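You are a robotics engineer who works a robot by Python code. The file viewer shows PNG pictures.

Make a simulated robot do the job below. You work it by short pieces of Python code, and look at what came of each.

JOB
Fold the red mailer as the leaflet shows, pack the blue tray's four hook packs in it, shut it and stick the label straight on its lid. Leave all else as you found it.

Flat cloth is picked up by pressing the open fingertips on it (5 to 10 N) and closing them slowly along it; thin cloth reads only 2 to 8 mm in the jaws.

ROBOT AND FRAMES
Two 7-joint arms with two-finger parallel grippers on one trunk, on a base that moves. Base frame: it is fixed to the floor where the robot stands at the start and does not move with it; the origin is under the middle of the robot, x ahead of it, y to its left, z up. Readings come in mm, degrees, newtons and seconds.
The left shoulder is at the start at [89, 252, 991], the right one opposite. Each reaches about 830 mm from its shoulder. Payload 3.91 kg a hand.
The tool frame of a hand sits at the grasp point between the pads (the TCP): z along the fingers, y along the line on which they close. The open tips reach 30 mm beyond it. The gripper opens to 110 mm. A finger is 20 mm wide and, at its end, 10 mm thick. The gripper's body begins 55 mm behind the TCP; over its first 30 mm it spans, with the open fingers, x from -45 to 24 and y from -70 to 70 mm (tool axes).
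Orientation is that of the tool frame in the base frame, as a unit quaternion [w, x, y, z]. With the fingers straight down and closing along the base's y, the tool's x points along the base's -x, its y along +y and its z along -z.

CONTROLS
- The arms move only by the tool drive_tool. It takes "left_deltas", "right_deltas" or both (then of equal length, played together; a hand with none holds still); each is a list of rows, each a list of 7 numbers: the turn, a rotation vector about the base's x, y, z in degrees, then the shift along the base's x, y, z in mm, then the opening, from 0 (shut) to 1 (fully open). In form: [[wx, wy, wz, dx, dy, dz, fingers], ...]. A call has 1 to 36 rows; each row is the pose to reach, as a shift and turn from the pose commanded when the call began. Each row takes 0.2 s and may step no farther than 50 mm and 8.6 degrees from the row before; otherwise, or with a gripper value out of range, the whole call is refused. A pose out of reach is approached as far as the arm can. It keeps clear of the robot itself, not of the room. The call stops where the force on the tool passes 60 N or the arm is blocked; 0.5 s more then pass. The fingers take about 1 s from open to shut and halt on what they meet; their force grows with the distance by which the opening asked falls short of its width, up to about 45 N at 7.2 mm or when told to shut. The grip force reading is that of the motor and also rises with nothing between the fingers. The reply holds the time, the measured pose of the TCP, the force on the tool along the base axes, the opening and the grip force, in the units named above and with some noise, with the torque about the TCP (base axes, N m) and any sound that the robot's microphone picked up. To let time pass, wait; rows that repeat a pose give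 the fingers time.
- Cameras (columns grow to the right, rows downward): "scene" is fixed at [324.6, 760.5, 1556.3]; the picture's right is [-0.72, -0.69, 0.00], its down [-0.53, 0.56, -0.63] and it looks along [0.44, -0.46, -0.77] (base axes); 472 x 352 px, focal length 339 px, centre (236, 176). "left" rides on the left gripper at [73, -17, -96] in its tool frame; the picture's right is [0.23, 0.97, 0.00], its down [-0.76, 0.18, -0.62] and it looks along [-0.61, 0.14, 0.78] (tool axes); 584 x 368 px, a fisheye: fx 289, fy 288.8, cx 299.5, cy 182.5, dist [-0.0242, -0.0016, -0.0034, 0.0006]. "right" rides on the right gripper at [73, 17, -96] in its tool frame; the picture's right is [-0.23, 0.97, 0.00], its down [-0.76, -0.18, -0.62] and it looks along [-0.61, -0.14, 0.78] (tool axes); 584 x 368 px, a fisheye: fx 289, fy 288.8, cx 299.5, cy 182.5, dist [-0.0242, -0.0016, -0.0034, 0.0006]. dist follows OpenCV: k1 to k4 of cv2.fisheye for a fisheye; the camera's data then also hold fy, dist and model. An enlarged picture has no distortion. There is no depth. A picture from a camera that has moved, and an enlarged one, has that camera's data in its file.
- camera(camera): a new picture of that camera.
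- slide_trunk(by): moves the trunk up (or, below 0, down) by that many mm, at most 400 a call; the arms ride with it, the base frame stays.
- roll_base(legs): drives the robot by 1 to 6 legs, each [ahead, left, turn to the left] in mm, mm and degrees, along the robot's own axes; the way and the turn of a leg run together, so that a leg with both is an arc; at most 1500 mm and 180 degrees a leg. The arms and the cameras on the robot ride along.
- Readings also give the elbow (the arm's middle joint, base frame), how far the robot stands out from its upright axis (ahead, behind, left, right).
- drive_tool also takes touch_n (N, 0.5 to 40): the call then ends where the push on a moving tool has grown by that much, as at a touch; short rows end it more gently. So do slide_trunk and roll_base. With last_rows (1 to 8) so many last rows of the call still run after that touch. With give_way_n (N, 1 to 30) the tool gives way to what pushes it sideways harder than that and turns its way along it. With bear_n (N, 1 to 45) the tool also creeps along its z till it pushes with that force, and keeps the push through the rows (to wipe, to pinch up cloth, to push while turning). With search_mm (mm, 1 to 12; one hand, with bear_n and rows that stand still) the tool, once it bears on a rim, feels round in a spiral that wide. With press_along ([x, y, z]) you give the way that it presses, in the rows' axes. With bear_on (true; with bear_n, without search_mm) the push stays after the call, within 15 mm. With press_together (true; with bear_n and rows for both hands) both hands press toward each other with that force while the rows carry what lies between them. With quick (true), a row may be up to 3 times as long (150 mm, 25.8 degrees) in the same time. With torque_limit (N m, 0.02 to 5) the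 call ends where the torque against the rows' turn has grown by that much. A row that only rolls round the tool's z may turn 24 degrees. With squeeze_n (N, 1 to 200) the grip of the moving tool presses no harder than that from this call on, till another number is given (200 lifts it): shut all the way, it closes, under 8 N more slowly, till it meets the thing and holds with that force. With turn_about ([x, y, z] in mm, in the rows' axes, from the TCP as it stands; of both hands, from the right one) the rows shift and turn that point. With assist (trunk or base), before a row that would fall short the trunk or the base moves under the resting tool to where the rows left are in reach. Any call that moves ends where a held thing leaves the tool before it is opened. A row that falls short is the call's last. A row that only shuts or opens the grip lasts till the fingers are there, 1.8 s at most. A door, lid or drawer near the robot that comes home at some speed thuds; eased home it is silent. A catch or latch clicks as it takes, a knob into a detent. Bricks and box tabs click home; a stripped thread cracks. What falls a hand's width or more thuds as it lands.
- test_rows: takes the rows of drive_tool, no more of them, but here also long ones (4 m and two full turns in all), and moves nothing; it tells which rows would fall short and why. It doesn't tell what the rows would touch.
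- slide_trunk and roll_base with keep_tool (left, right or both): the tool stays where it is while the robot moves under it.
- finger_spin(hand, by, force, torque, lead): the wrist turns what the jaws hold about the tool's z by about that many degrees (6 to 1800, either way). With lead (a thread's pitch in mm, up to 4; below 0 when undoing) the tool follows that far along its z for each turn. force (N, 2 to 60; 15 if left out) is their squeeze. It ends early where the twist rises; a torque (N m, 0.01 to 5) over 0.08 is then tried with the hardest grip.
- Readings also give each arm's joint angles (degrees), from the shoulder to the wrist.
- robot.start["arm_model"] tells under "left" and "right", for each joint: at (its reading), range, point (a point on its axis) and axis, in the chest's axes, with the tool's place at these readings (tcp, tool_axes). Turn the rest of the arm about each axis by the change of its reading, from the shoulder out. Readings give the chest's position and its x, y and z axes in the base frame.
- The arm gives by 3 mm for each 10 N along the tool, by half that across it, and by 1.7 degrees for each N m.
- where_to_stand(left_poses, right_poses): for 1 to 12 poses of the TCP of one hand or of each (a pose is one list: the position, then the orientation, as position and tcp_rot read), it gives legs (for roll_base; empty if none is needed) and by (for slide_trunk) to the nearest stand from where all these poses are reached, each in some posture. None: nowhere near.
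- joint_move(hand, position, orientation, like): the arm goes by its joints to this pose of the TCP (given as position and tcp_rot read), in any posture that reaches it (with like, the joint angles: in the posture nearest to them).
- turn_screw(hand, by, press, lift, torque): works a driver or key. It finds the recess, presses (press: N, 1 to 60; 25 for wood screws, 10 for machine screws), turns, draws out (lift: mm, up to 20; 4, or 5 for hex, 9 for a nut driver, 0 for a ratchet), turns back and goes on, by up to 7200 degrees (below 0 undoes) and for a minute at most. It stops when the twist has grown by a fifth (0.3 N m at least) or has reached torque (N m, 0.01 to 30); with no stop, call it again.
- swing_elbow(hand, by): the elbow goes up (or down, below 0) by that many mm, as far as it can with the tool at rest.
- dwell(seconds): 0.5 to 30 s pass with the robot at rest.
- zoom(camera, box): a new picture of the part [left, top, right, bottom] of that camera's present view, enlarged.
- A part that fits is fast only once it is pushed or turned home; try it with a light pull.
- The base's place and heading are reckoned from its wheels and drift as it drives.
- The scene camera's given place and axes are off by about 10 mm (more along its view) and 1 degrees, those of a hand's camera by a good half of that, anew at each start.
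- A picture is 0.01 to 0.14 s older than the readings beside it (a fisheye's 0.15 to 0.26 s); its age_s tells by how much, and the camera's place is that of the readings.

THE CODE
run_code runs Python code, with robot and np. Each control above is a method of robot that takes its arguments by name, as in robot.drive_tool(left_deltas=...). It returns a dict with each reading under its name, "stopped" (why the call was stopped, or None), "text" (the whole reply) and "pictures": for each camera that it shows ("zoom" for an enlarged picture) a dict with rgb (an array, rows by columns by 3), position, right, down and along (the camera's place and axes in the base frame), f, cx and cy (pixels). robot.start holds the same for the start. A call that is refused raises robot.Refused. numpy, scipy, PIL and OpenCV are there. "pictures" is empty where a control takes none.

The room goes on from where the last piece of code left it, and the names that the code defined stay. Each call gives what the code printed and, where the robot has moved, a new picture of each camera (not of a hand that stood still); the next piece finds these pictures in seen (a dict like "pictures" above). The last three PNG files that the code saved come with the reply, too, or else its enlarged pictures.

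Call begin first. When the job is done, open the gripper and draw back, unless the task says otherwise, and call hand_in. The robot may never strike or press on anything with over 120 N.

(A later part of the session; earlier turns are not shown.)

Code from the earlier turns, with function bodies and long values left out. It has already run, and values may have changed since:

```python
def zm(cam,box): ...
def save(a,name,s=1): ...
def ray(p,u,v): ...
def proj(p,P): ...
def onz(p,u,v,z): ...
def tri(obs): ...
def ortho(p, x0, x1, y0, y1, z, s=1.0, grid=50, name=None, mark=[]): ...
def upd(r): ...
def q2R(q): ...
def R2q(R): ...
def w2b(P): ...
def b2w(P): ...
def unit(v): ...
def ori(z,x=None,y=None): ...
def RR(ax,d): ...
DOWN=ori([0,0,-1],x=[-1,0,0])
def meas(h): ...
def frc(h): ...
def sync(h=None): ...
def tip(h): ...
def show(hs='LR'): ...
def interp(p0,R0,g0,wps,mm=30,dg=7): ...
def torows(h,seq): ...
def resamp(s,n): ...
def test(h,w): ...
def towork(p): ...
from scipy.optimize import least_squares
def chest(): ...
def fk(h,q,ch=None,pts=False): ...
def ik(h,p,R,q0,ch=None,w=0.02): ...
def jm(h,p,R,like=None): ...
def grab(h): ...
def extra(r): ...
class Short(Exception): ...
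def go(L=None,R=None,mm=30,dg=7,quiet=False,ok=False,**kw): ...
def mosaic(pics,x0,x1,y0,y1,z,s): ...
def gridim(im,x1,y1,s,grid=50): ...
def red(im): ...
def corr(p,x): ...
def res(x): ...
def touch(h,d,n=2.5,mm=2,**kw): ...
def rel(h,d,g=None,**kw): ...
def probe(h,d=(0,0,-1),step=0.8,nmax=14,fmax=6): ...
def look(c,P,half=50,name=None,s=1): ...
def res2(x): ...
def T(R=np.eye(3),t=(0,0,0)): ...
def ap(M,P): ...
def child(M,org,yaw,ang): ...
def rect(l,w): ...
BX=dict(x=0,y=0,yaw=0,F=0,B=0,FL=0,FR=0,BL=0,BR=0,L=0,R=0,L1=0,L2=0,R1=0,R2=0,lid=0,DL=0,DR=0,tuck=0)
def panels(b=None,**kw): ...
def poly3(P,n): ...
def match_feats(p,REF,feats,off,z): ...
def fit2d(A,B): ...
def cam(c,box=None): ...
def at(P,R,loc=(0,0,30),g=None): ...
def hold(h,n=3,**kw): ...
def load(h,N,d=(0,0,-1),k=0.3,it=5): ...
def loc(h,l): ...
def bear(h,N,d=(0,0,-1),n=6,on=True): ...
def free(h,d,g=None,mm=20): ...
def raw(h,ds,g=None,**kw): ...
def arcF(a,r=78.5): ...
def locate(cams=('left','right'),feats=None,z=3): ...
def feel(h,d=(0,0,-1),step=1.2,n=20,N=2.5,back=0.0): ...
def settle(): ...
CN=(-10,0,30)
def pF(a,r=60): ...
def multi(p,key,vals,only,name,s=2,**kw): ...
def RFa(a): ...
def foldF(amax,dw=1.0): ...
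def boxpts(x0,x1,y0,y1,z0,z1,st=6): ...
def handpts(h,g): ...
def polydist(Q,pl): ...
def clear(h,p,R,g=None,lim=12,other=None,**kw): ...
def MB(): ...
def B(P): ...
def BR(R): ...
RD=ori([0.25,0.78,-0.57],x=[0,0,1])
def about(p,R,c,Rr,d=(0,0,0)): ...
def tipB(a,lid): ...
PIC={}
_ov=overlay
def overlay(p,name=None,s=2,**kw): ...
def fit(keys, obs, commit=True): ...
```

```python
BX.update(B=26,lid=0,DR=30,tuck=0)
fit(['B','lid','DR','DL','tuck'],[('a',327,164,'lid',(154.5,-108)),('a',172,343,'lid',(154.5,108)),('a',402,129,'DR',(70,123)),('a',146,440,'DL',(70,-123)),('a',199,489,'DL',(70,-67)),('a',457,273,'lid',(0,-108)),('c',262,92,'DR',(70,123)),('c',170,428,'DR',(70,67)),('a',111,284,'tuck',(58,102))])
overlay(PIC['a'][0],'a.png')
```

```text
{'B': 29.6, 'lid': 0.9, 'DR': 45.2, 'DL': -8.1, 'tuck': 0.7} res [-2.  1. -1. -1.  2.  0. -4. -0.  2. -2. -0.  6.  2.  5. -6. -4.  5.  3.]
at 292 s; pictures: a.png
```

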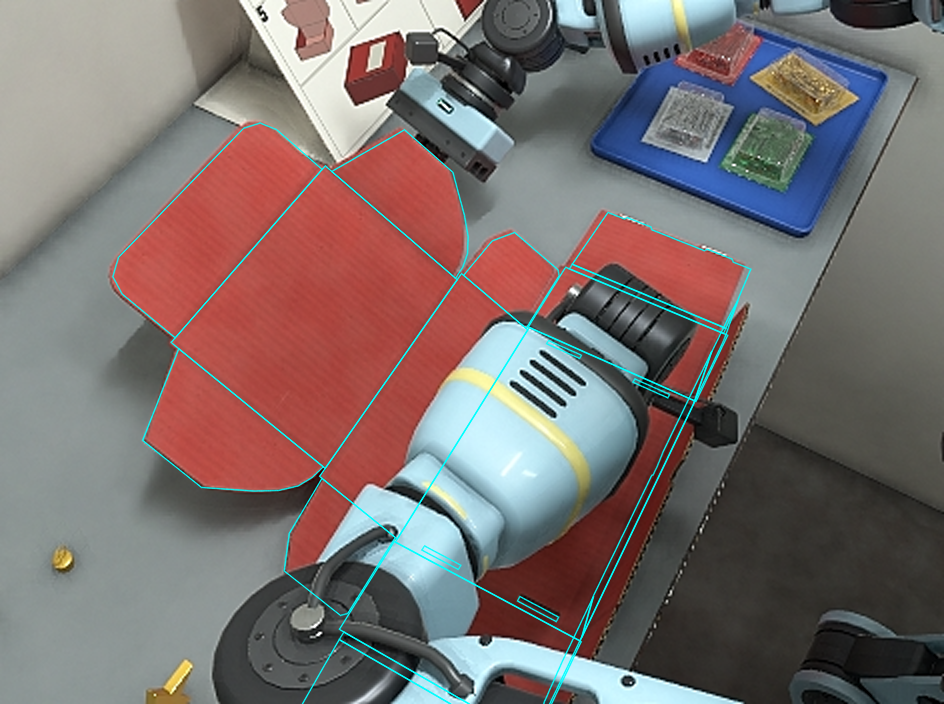

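```python
BX.update(F=68,DL=0,tuck=0,lid=0)
def gap(h,p,R,g,panel,parts=('f+','f-'),**kw):
    M,pl=panels(**kw)[panel]; D=handpts(h,g); W=p+np.vstack([D[k] for k in parts])@R.T
    return polydist((W-M[:3,3])@M[:3,:3],pl).min()-1.5
def contact(h,R,g,panel,l,**kw):
    # tip centre behind the panel's outer face at local l, just touching
    M=panels(**kw)[panel][0]; n=-60
    for i in range(30):
        d=gap(h,*at(ap(M,[l[0],l[1],n]),R)[:2],g,panel,**kw)
        if d<0.3: break
        n+=d*0.7
    return ap(M,[l[0],l[1],n])
RD2=ori([0.15,0.86,-0.48],x=[0,0,1])
RH=BR(RR('y',-20)@DOWN); hl=at(B([-50,10,6.5]),RH,g=0.9)
PATH=[]
for a,lid in((30,0),(45,6),(60,8),(75,9),(90,10),(105,10),(115,5),(125,-3),(131,-9)):
    c=contact('R',RD2,0,'lid',(32,-88),B=a,lid=lid); PATH.append((a,lid,c))
    print(a,c,[s for s in clear('L',*hl,B=a,lid=lid) if 'floor' not in s and 'table' not in s],clear('R',*at(c,RD2,g=0),B=a,lid=lid,other=hl))
test('R',[at(c,RD2) for a,l,c in PATH]); test('L',[hl])
```

```text
30 [116.6 -75.9  27.5] ['body/F 7'] ['f+/lid 8', 'f+/DR 8', 'f-/lid 0', 'f-/DR 0', 'body/BR 8', 'body/DR 2', 'cam/DR 10']
45 [105.2 -76.2  61.3] ['body/F 7'] ['f+/lid 12', 'f+/DR 12', 'f-/lid 0', 'f-/DR 0', 'body/DR -1', 'cam/DR 0']
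60 [ 82.1 -77.   88.5] ['body/F 7'] ['f-/lid 0', 'f-/DR 0', 'body/DR -1']
75 [ 50.6 -78.  107.1] ['body/F 7'] ['f-/lid 0', 'f-/DR 0', 'body/DR -1']
90 [ 17.9 -79.1 115.6] ['body/F 7'] ['f-/lid 0', 'f-/DR 0', 'body/DR -1']
105 [-13.9 -80.2 114.7] ['body/F 7'] ['f-/lid 0', 'f-/DR 0', 'body/DR -1']
115 [-30.9 -80.7 109.7] ['body/F 7'] ['f+/lid 11', 'f-/lid 0', 'f-/DR 0', 'body/DR 1']
125 [-44.5 -81.2 102.6] ['body/F 7', 'wrist/tuck -1'] ['f+/lid 11', 'f-/lid 0', 'f-/DR 0', 'body/DR 2']
131 [-51.  -81.4  97.4] ['body/F 7', 'wrist/lid 11', 'wrist/tuck -1'] ['f+/lid 11', 'f-/lid 0', 'f-/DR 0', 'body/DR 2']
every row is in reach
every row is in reach
at 292 s; pictures: scene
```

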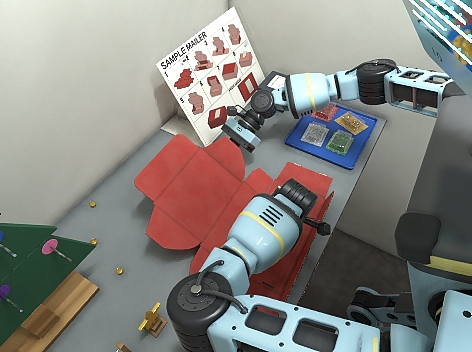

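```python
def RDa(a): return ori([np.interp(a,[30,60,131],[0.05,-0.22,-0.2]),0.86,np.interp(a,[30,90,131],[-0.42,-0.45,-0.5])],x=[0,0,1])
PATH=[]
for a,lid in((30,0),(45,6),(60,8),(75,9),(90,10),(105,10),(115,5),(125,-3),(131,-9)):
    c=contact('R',RDa(a),0,'lid',(30,-90),B=a,lid=lid); PATH.append((a,lid,c))
    print(a,c,clear('R',*at(c,RDa(a),g=0),B=a,lid=lid,other=hl,lim=8))
c0=PATH[0][2]+[8,0,-8]; print(clear('R',*at(c0,RDa(30),g=0)))
test('R',[at(c,RDa(a)) for a,l,c in PATH])
free('L',[0,0,25]); go(L=[at(B([-48,10,25]),RH,g=0.9),at(B([-48,10,11]),RH,g=0.9)],quiet=True); bear('L',28,n=8)
go(R=[at([160,-150,35],RDa(30)),at(c0+[10,-30,5],RDa(30)),at(c0,RDa(30))],mm=12)
```

```text
30 [112.3 -78.   31.1] ['f+/lid 7', 'f+/DR 7', 'f-/lid 0', 'f-/DR 0']
45 [ 97.9 -78.5  64.6] ['f-/lid 0', 'f-/DR 0', 'body/DR 6', 'cam/DR 6']
60 [ 72.3 -79.3  90.4] ['f-/lid 0', 'f-/DR 0']
75 [ 42.  -80.3 106. ] ['f-/lid 0', 'f-/DR 0']
90 [  9.7 -81.4 112.1] ['f-/lid 0', 'f-/DR 2']
105 [-17.9 -82.3 110.6] ['f-/lid 0', 'f-/DR 4']
115 [-33.5 -82.8 105.9] ['f-/lid 0', 'f-/DR 5']
125 [-46.6 -83.3  98.8] ['f-/lid 0', 'f-/DR 5']
131 [-53.1 -83.5  93.7] ['f-/lid 0', 'f-/DR 5']
['f-/lid 9', 'f-/DR 9', 'body/BR 2', 'body/DR 11', 'cam/DR 1']
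every row is in reach
L bear tip [-127.8   15.2    6.2] F [-0.5  5.7 29.1]
R tcp [ 116.7 -105.3   37. ] tip [118.1 -78.4  23.8] z [0.05, 0.9, -0.44] x [0.02, 0.44, 0.9] F [-0.3 -0.3 -0.2] w 0.0 gf 34.9 err [-2.  -0.4  0.8] 
   J [81.7, 31.1, -76.8, 59.8, 138.1, -53.5, 85.7] elb [-155.9 -392.8  227.4]
at 299 s; pictures: scene, right, left
```

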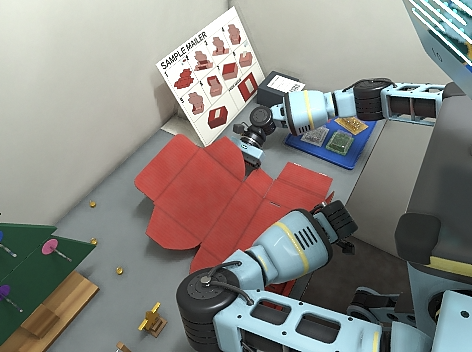

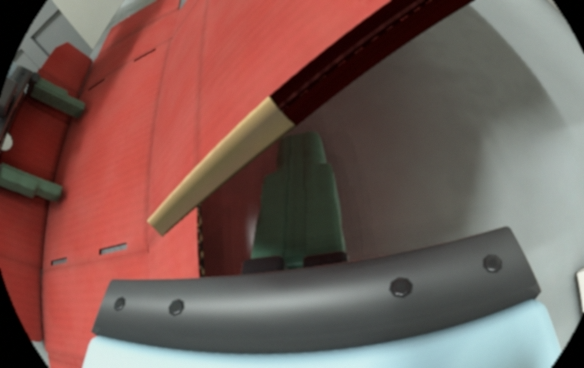

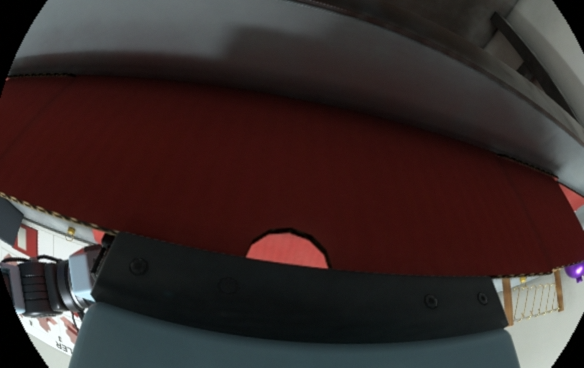

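```python
for a,lid,c in PATH[:6]:
    go(R=[at(c,RDa(a))],quiet=True,mm=10); hold('R'); print(a,tip('R'),frc('R'),frc('L'))
overlay(look('scene',[0,0,100],110),'a.png',B=105,lid=10); overlay(cam('right'),'c.png',B=105,lid=10)
```

```text
30 [110.7 -77.7  32.7] [-0.7 -0.7  0.7] [-0.6  4.6 27.5]
45 [ 97.  -80.2  66.5] [-0.9 -1.3 -0.9] [-1.4  5.2 27.7]
60 [ 70.6 -80.8  92.7] [ 1.6  1.2 -1. ] [-1.   4.2 28.9]
75 [ 40.7 -81.4 107.9] [ 0.6  0.5 -2.4] [-0.7  5.4 28.7]
90 [  9.2 -83.7 113.9] [ 2.3 -0.6 -0.6] [-0.8  5.3 27.9]
105 [-19.8 -82.8 112. ] [1.1 0.1 0.5] [ 0.   3.6 27.4]
at 309 s; pictures: scene, right, a.png, c.png
```

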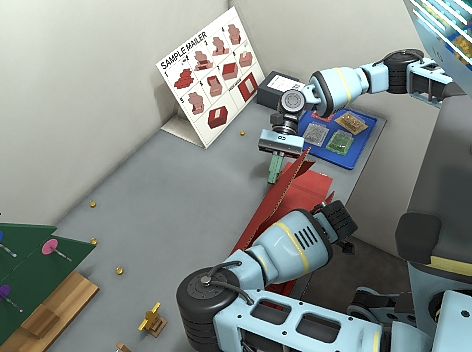

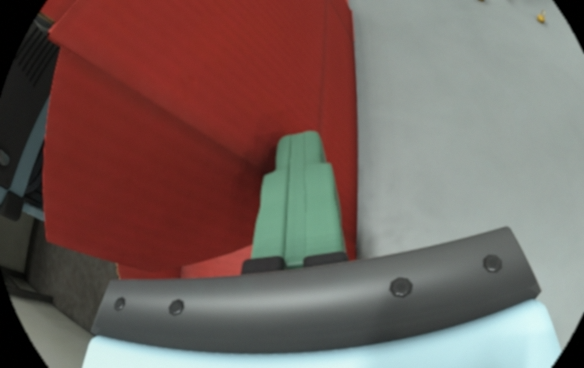

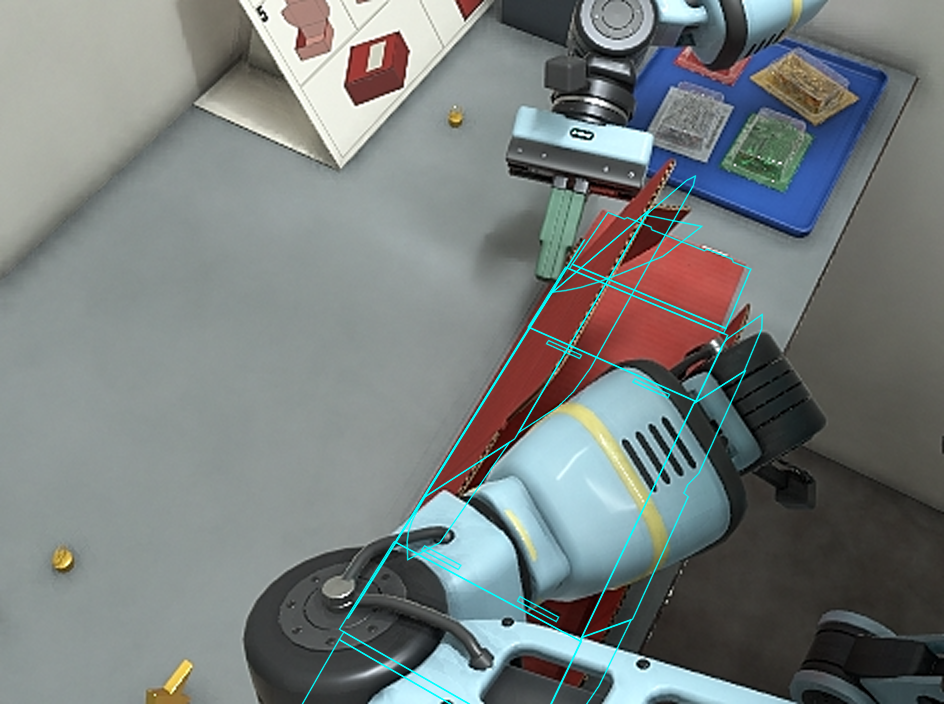

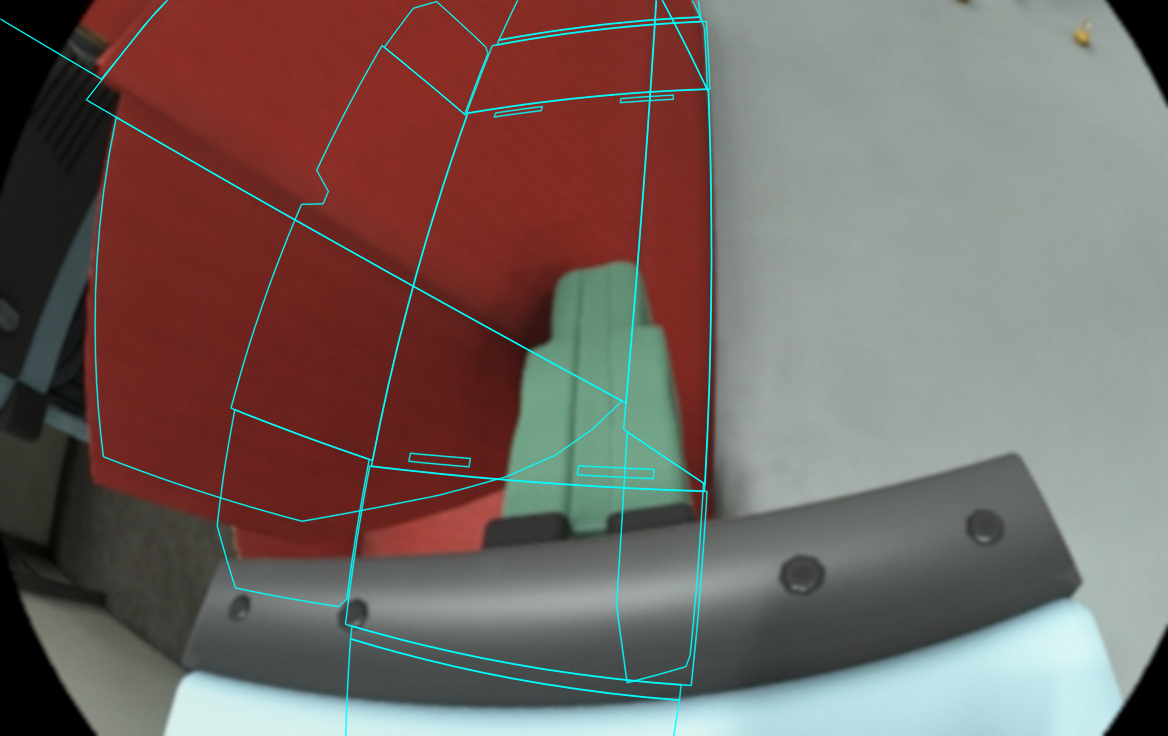

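```python
for a,lid,c in PATH[6:]:
    go(R=[at(c,RDa(a))],quiet=True,mm=6); hold('R'); print(a,tip('R'),frc('R'),frc('L'))
overlay(look('scene',[0,0,100],110),'a.png',B=131,lid=-9,F=78); overlay(cam('right'),'c.png',B=131,lid=-9,F=78)
```

```text
115 [-30.7 -84.  107.5] [ 5.9  0.1 -0.2] [-0.7  4.4 29. ]
125 [-44.6 -85.9 101.5] [ 9.7 -0.7  1.1] [-2.   3.5 29.8]
131 [-49.2 -85.1  97.6] [10.6 -2.8  2.3] [-1.9  3.  29.3]
at 314 s; pictures: scene, right, a.png, c.png
```

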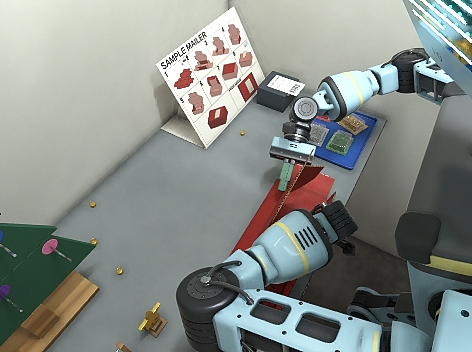

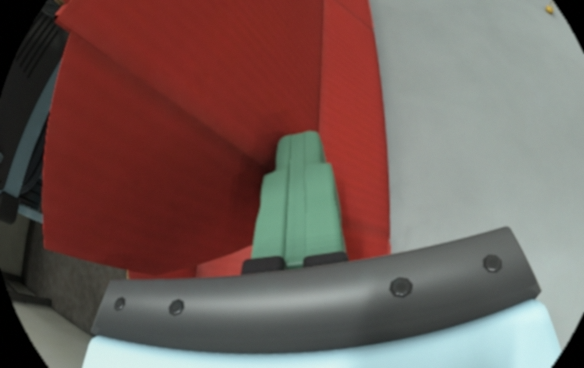

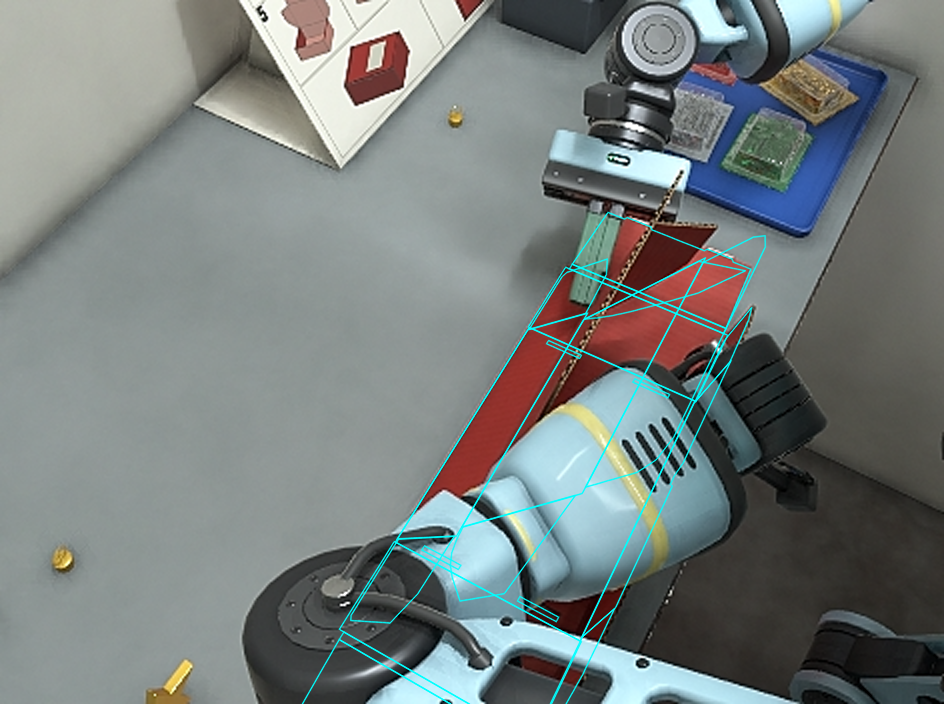

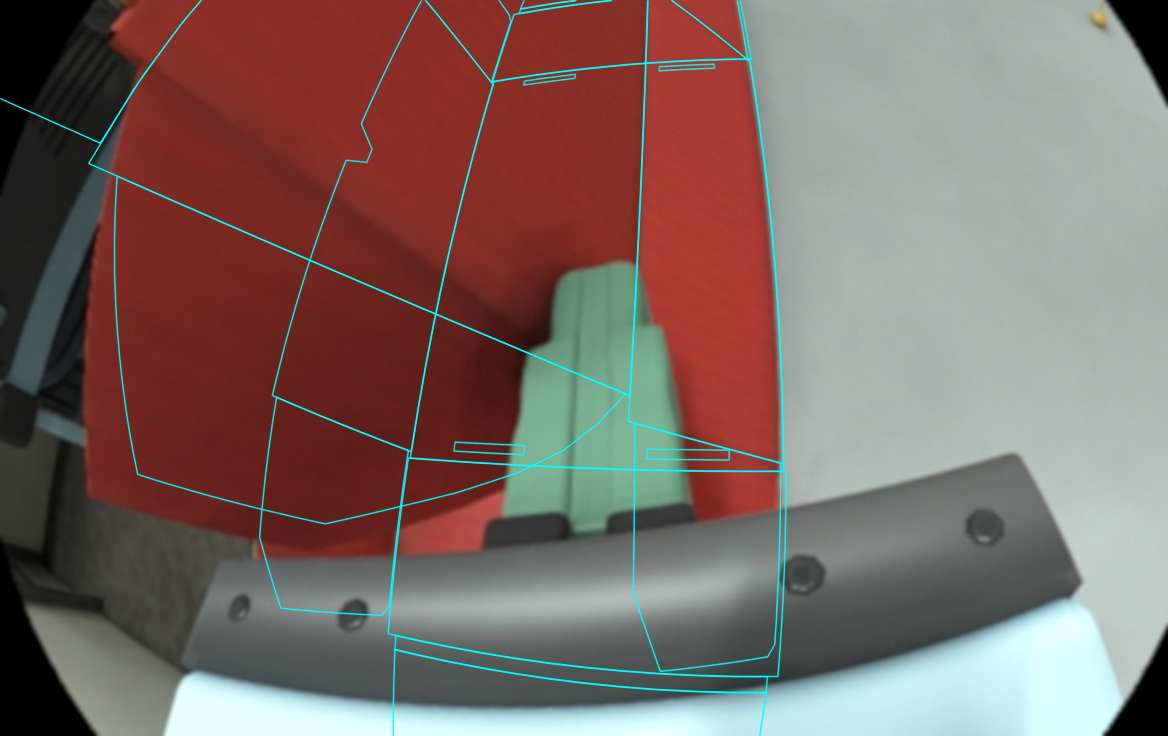

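```python
go(R=[at(c,RDa(a)) for a,l,c in PATH[7:1:-1]],mm=12,quiet=True)
go(R=at([95,-150,110],RDa(60)))
settle(); overlay(look('scene',[0,0,120],110),'a.png',B=90,lid=-10,F=78); overlay(cam('right'),'c.png',B=90,lid=-10,F=78)
```

```text
R tcp [ 100.1 -176.   124.2] tip [  93.5 -149.9  111.1] z [-0.22, 0.87, -0.44] x [-0.11, 0.42, 0.9] F [ 0.5 -0.9  0.5] w 0.0 gf 35.1 err [-1.6  0.1  1. ] 
   J [90.5, 36.4, -75.7, 57.6, 139.0, -79.4, 82.3] elb [-148.6 -420.7  276.5]
at 319 s; pictures: scene, right, a.png, c.png
```

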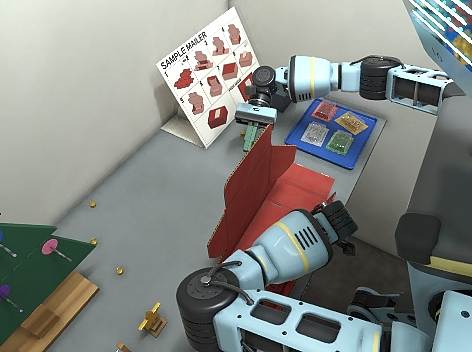

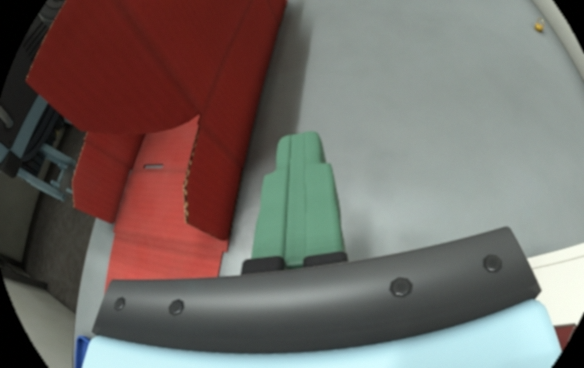

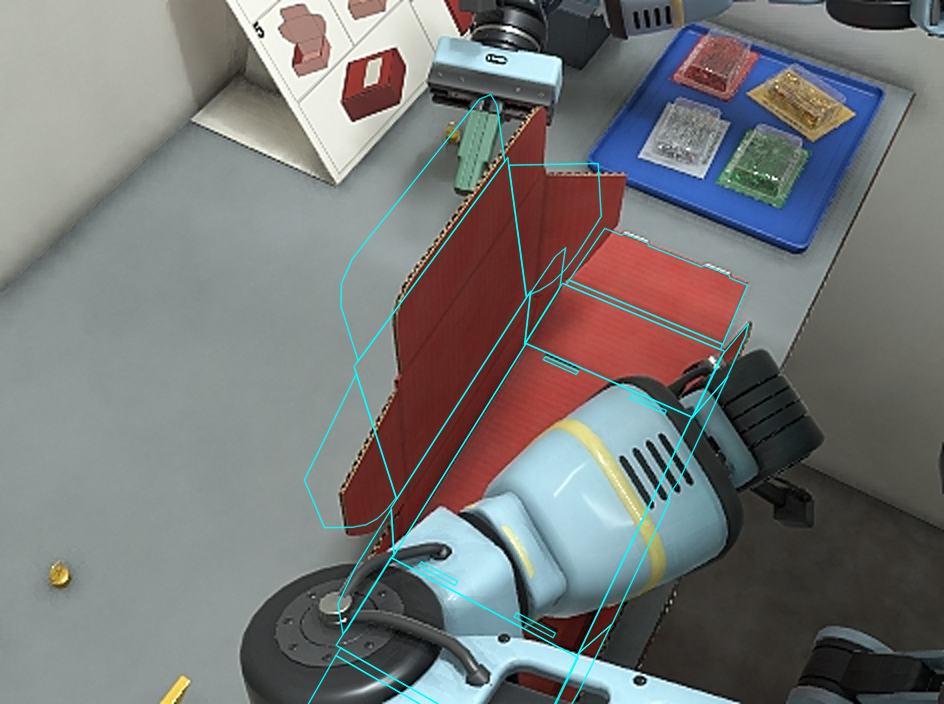

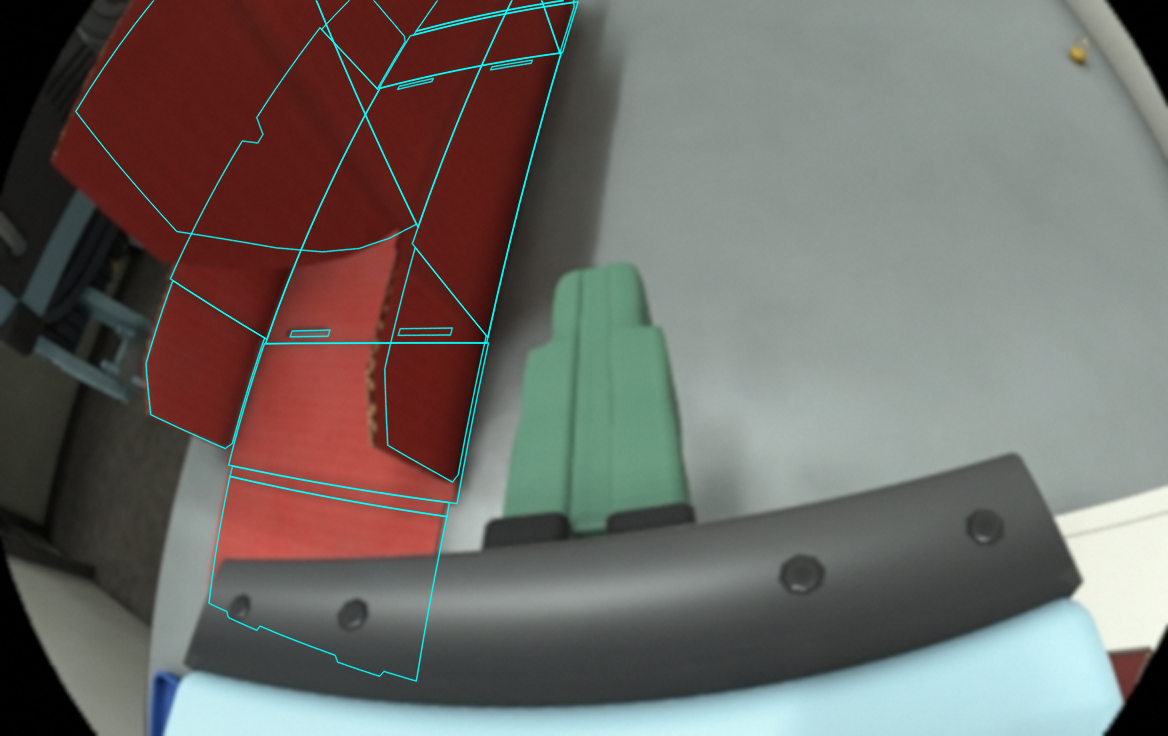

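```python
BX.update(B=93,lid=-3,F=78)
fit(['B','lid','DR','DL'],[('a',546,171,'lid',(154.5,-108)),('a',399,381,'lid',(154.5,108)),('a',626,175,'DR',(70,123)),('a',341,491,'DL',(70,-123)),('a',346,533,'DL',(70,-67)),('c',53,160,'DR',(70,123)),('c',398,232,'B',(79.5,-116)),('c',374,445,'BR',(74.5,60.5))])
upd(robot.dwell(seconds=20))
overlay(look('scene',[0,0,120],110),'a.png'); overlay(cam('right'),'c.png')
```

```text
{'B': 94.7, 'lid': -5.3, 'DR': 39.6, 'DL': -1.7} res [ 0. -1. -2.  4. -0.  1. -3.  5. -2.  4.  0.  0.  0. 13.  3. -1.]
at 339 s; pictures: scene, a.png, c.png
```

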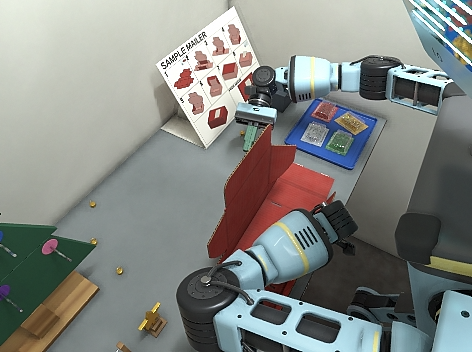

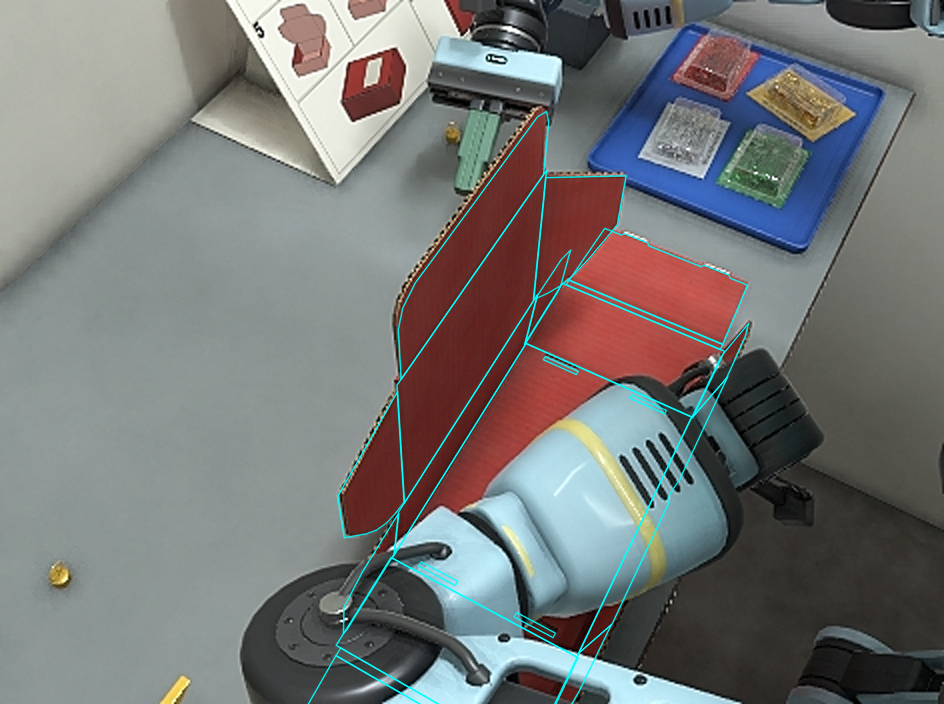

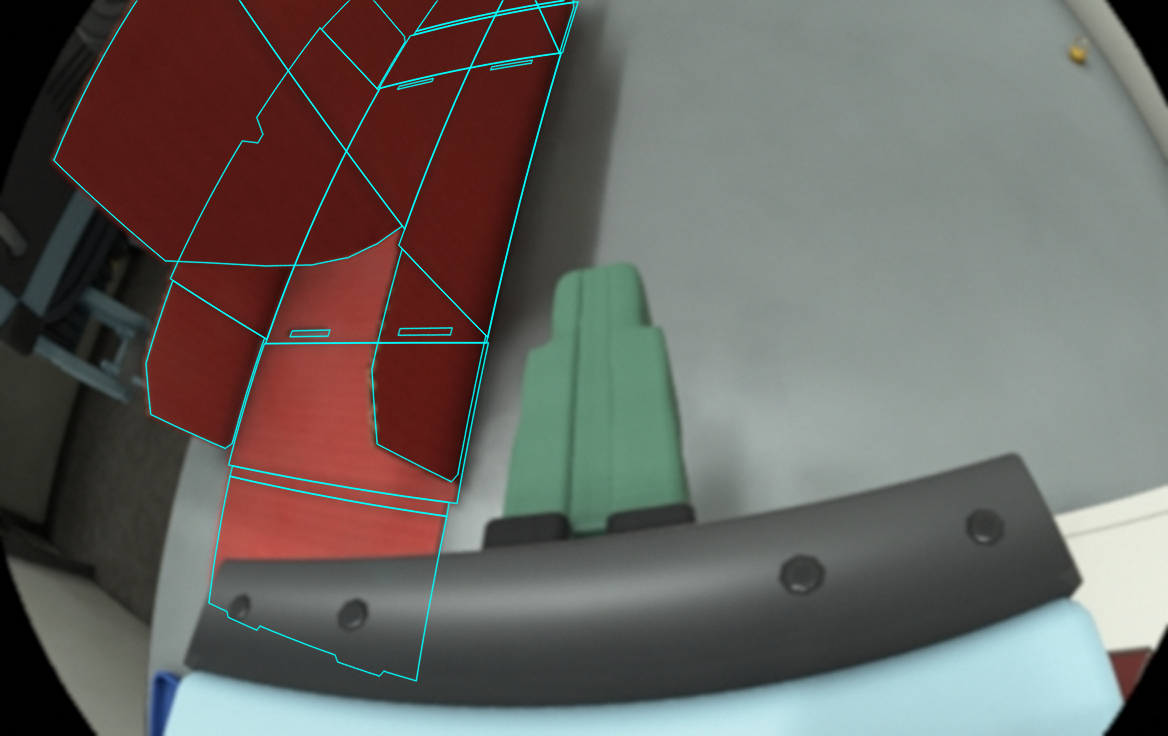

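```python
RH=BR(RR('y',-5)@DOWN); hl=at(B([14,55,4.5]),RH,g=0.7)
HF=B([-79.5,-65,1.5])
def pF(a,r=60): return HF+BR(np.eye(3))@[-r*np.cos(np.radians(a)),0,r*np.sin(np.radians(a))]
def RFa(a): return BR(RR('y',-30+np.clip(a-90,0,60)*0.15)@DOWN)
for a in(70,90,110,132): print(a,[s for s in clear('L',*hl,F=a) if 'floor' not in s and 'table' not in s],clear('R',*at(pF(a),RFa(a),CN,g=0),F=a,other=hl))
wr=[at([60,-260,130],RDa(60)),at([-100,-250,150],RR('x',30)@DOWN),at([-190,-130,110],RFa(70),CN),at(pF(55,75),RFa(70),CN),at(pF(65),RFa(70),CN)]
test('R',wr+[at(pF(a),RFa(a),CN) for a in (90,110,132)])
free('L',[0,0,25]); go(L=[at(B([14,55,30]),RH,g=0.7),at(B([14,55,10]),RH,g=0.7)]); bear('L',20,n=6)
```

```text
70 [] ['f+/F -1', 'f-/F -1']
90 [] ['f+/F -1', 'f-/F -1', 'body/other cam 15']
110 [] ['f+/F -1', 'f-/F -1', 'body/other cam 10']
132 [] ['f+/F -1', 'f-/F -1', 'body/other cam 10']
right hand would fall short: row 4, 5, 6, 7, 8, 9 (row 4: joint 4 at its end (1 is at the shoulder); short by 127.0 mm and 31.0 degrees; the last pose is in reach with the trunk moved by -100.0 mm; with assist the robot looks for a place from which the rows are in reach)
L tcp [-69.   62.1  40.2] tip [-66.4  62.3  10.3] z [0.09, 0.0, -1.0] x [-1.0, -0.03, -0.09] F [0.7 0.2 0.3] w 78.7 gf 0.0 err [0.6 1.1 0.3] 
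   J [99.6, 23.0, -101.3, 111.0, 64.7, -79.8, 94.0] elb [-109.4  360.4  296.6]
L bear tip [-67.5  61.9   3. ] F [ 0.4  1.6 18.9]
at 343 s; pictures: scene, left
```

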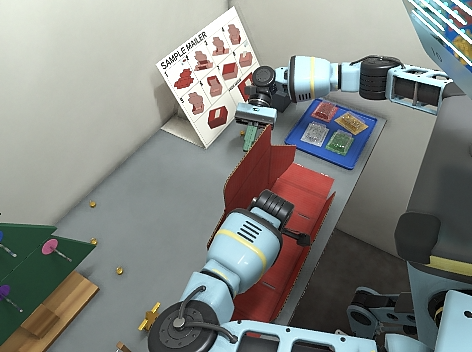

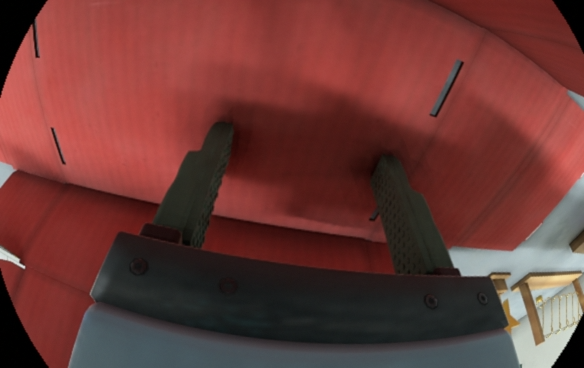

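```python
def RFa(a): return ori([np.interp(a,[75,110],[0.25,0.1]),0.68,-0.72],x=[0,0,1])
PF_=[]
for a in(74,90,104,118,126,132):
    c=contact('R',RFa(a),0,'F',(60,70),F=a); PF_.append((a,c)); print(a,c,clear('R',*at(c,RFa(a),g=0),F=a,other=hl))
wr=[at([70,-250,130],RDa(60)),at([-90,-240,140],RFa(110)),at([-190,-130,110],RFa(70)),at(PF_[0][1]+[-8,0,5],RFa(70))]
test('R',wr+[at(c,RFa(a)) for a,c in PF_])
```

```text
74 [-190.7  -68.    53.6] ['f+/F 0']
90 [-169.6  -67.3   61. ] ['f+/F 0', 'f+/FR 11', 'f-/F 10']
104 [-152.8  -66.8   61.9] ['f+/F 0', 'f-/F 10']
118 [-139.1  -66.3   59.8] ['f+/F 0', 'f-/F 9']
126 [-131.3  -66.1   56.9] ['f+/F 0', 'f-/F 8']
132 [-125.6  -65.9   54. ] ['f+/F 0', 'f-/F 7']
right hand would fall short: row 3, 4, 5 (row 3: joint 4 at its end (1 is at the shoulder); short by 60.0 mm and 5.0 degrees; another posture of the arm reaches the last pose; with assist the robot looks for a place from which the rows are in reach)
at 343 s; pictures: scene
```

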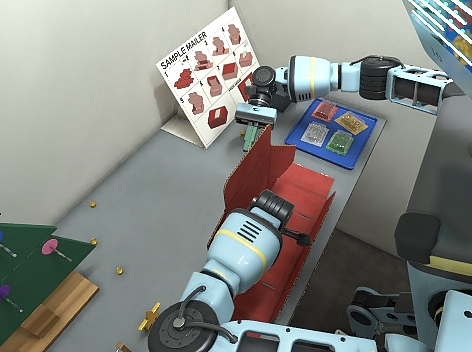

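```python
free('L',[0,0,30]); go(R=[at([60,-250,130],RDa(60)),at([-60,-240,140],RFa(110))])
r=upd(robot.roll_base(legs=[[-100,0,0]],keep_tool='both')); print(extra(r),r['stopped']); sync(); show(); print(chest()[0])
settle(); overlay(cam('left'),'a.png'); overlay(cam('right'),'b.png'); overlay(look('scene',[-60,0,60],110),'c.png')
```

```text
R tcp [ -65.9 -259.9  164.2] tip [ -62.9 -239.4  142.5] z [0.1, 0.68, -0.72] x [0.11, 0.72, 0.69] F [ 0.4 -0.9  0.2] w 0.0 gf 34.4 err [-2.8  0.6  2.5] 
   J [91.8, 80.3, -80.6, 121.4, 114.6, -49.8, 124.3] elb [-330.  -572.6  359.1]
[] None
L tcp [-69.2  60.5  55.1] tip [-66.6  60.7  25.2] z [0.09, 0.0, -1.0] x [-1.0, -0.03, -0.09] F [ 0.5 -0.5  0.4] w 76.5 gf 0.1 err [0. 0. 0.] 
   J [102.1, 19.5, -97.4, 91.5, 71.9, -77.5, 76.9] elb [-197.5  343.1  310.9]
R tcp [ -62.7 -260.3  162.6] tip [ -59.8 -239.8  140.9] z [0.1, 0.68, -0.72] x [0.11, 0.72, 0.69] F [ 0.2 -1.  -0.2] w 0.0 gf 34.8 err [0. 0. 0.] 
   J [96.1, 65.8, -80.4, 99.9, 118.3, -56.8, 119.1] elb [-350.4 -538.3  342.6]
[-526.     3.9  398.2]
at 350 s; pictures: scene, right, left, a.png, b.png, c.png
```

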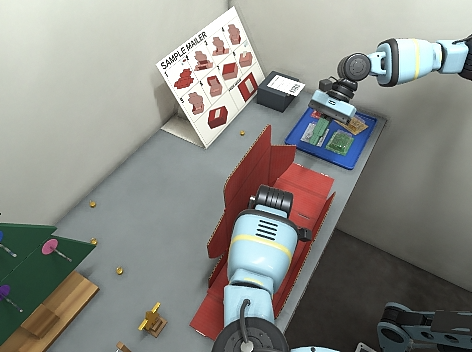

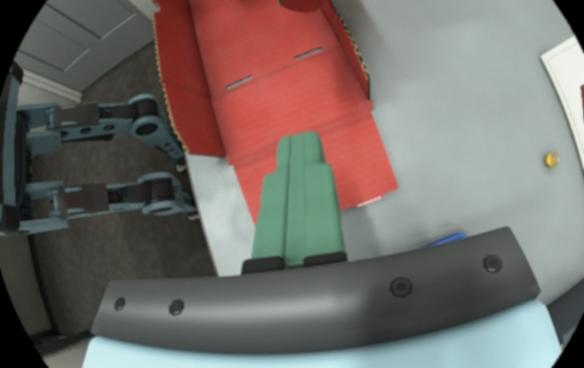

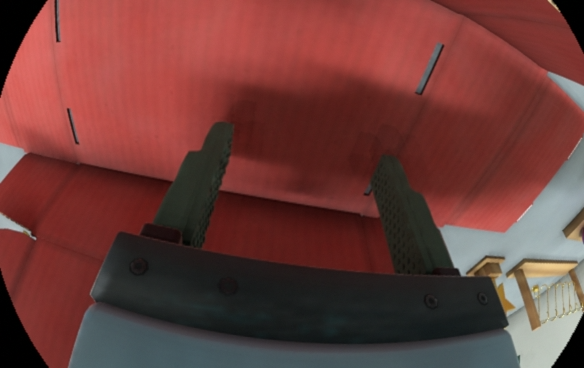

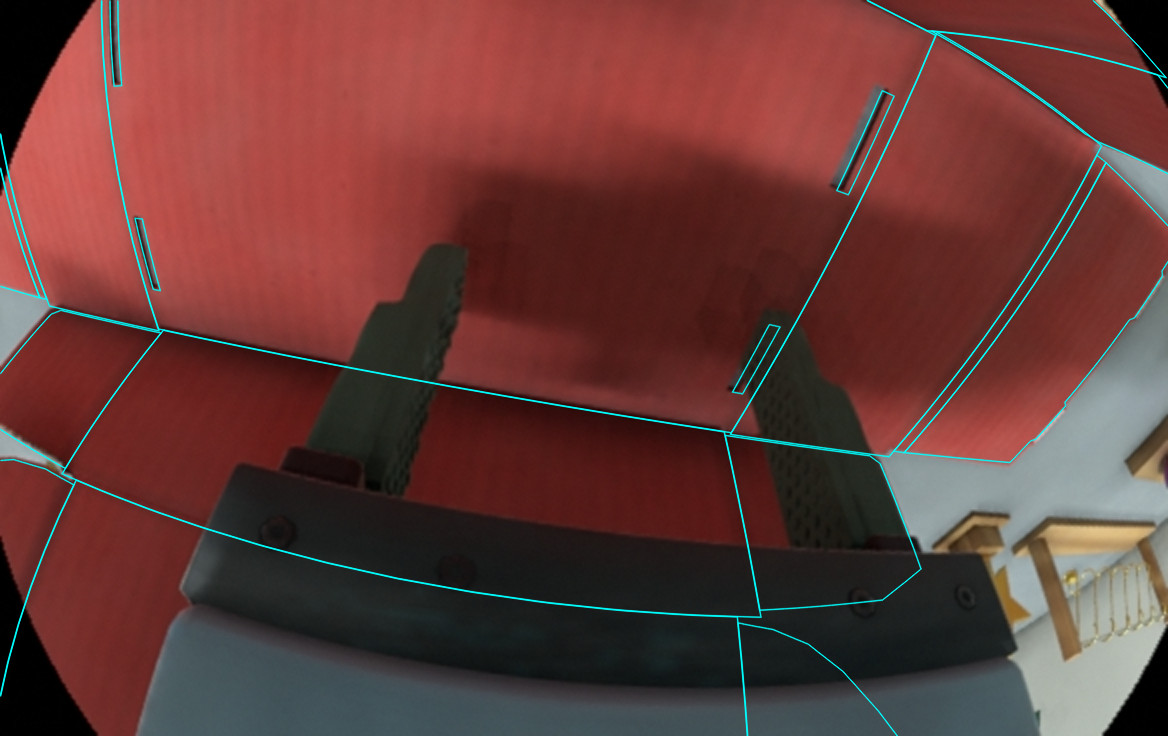

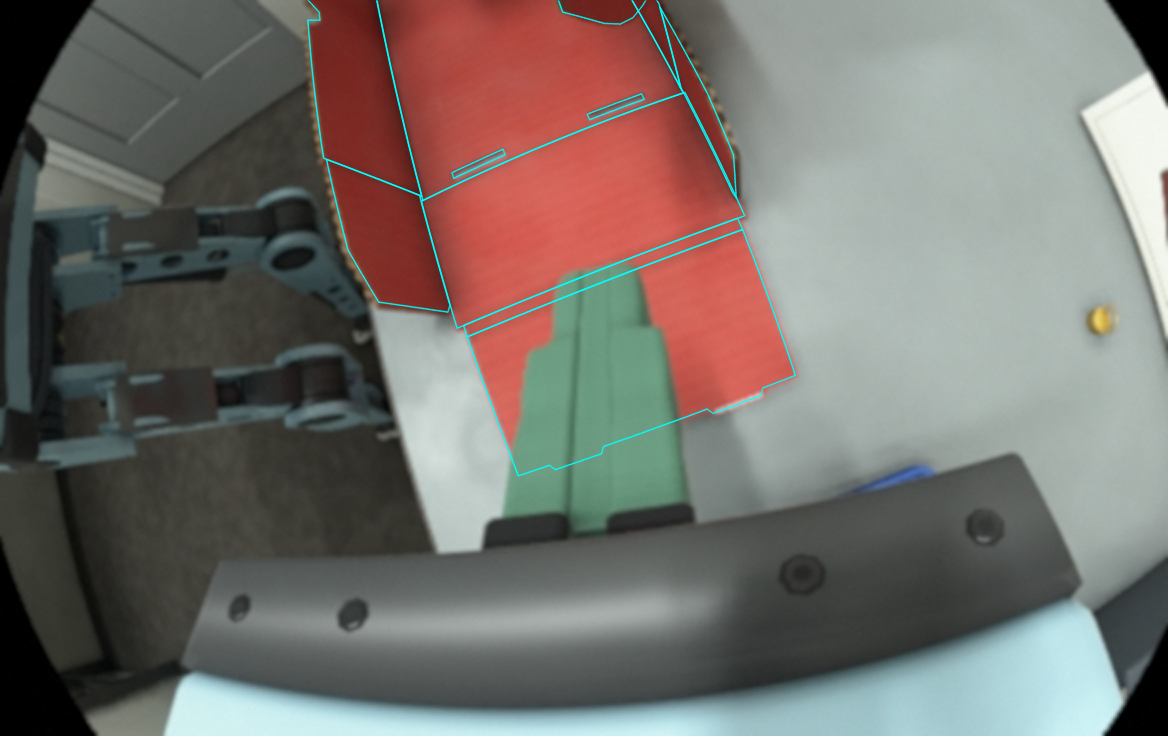

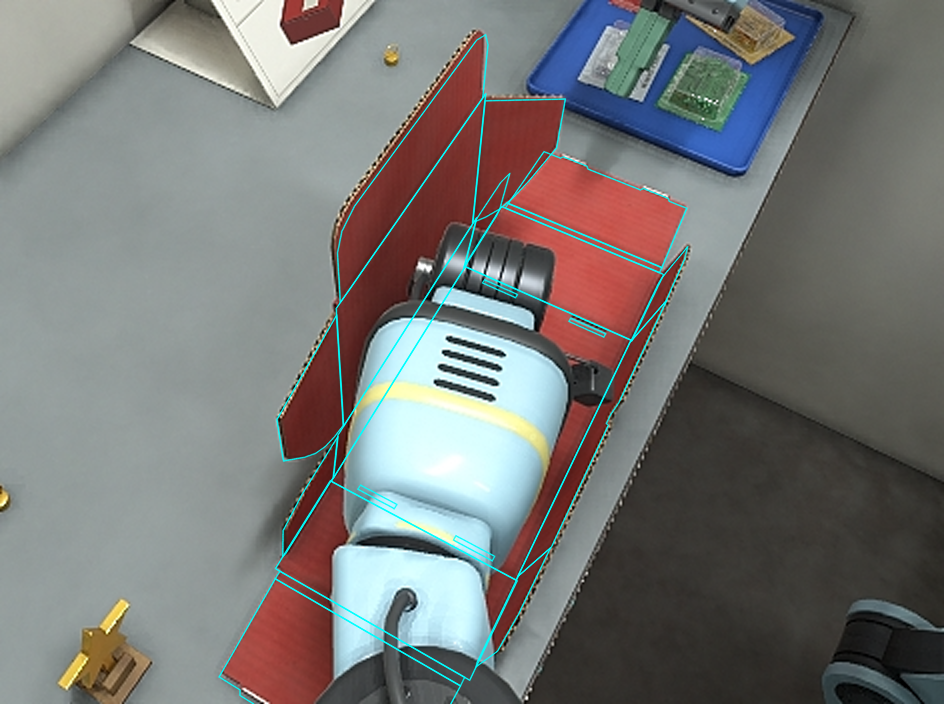

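```python
BX['y']=4.8
go(L=at(B([14,50,9]),RH,g=0.7),quiet=True); bear('L',20,n=6)
go(R=[at([-185,-130,115],RFa(70)),at(PF_[0][1]+[-10,0,8],RFa(70))],quiet=True)
go(R=[at(c,RFa(a)) for a,c in PF_],mm=8,quiet=True); hold('R'); print(tip('R'),frc('R'))
overlay(cam('right'),'a.png',F=132)
go(R=[at(c,RFa(a)) for a,c in PF_[::-1]],mm=12,quiet=True); settle()
overlay(cam('right'),'b.png',F=92); overlay(look('scene',[-100,0,60],90),'c.png',F=92)
```

```text
L bear tip [-66.9  56.3   2.4] F [-2.9  4.2 20.1]
[-128.1  -67.9   55.2] [-4.3 -0.1  0.3]
at 362 s; pictures: scene, right, left, a.png, b.png, c.png
```

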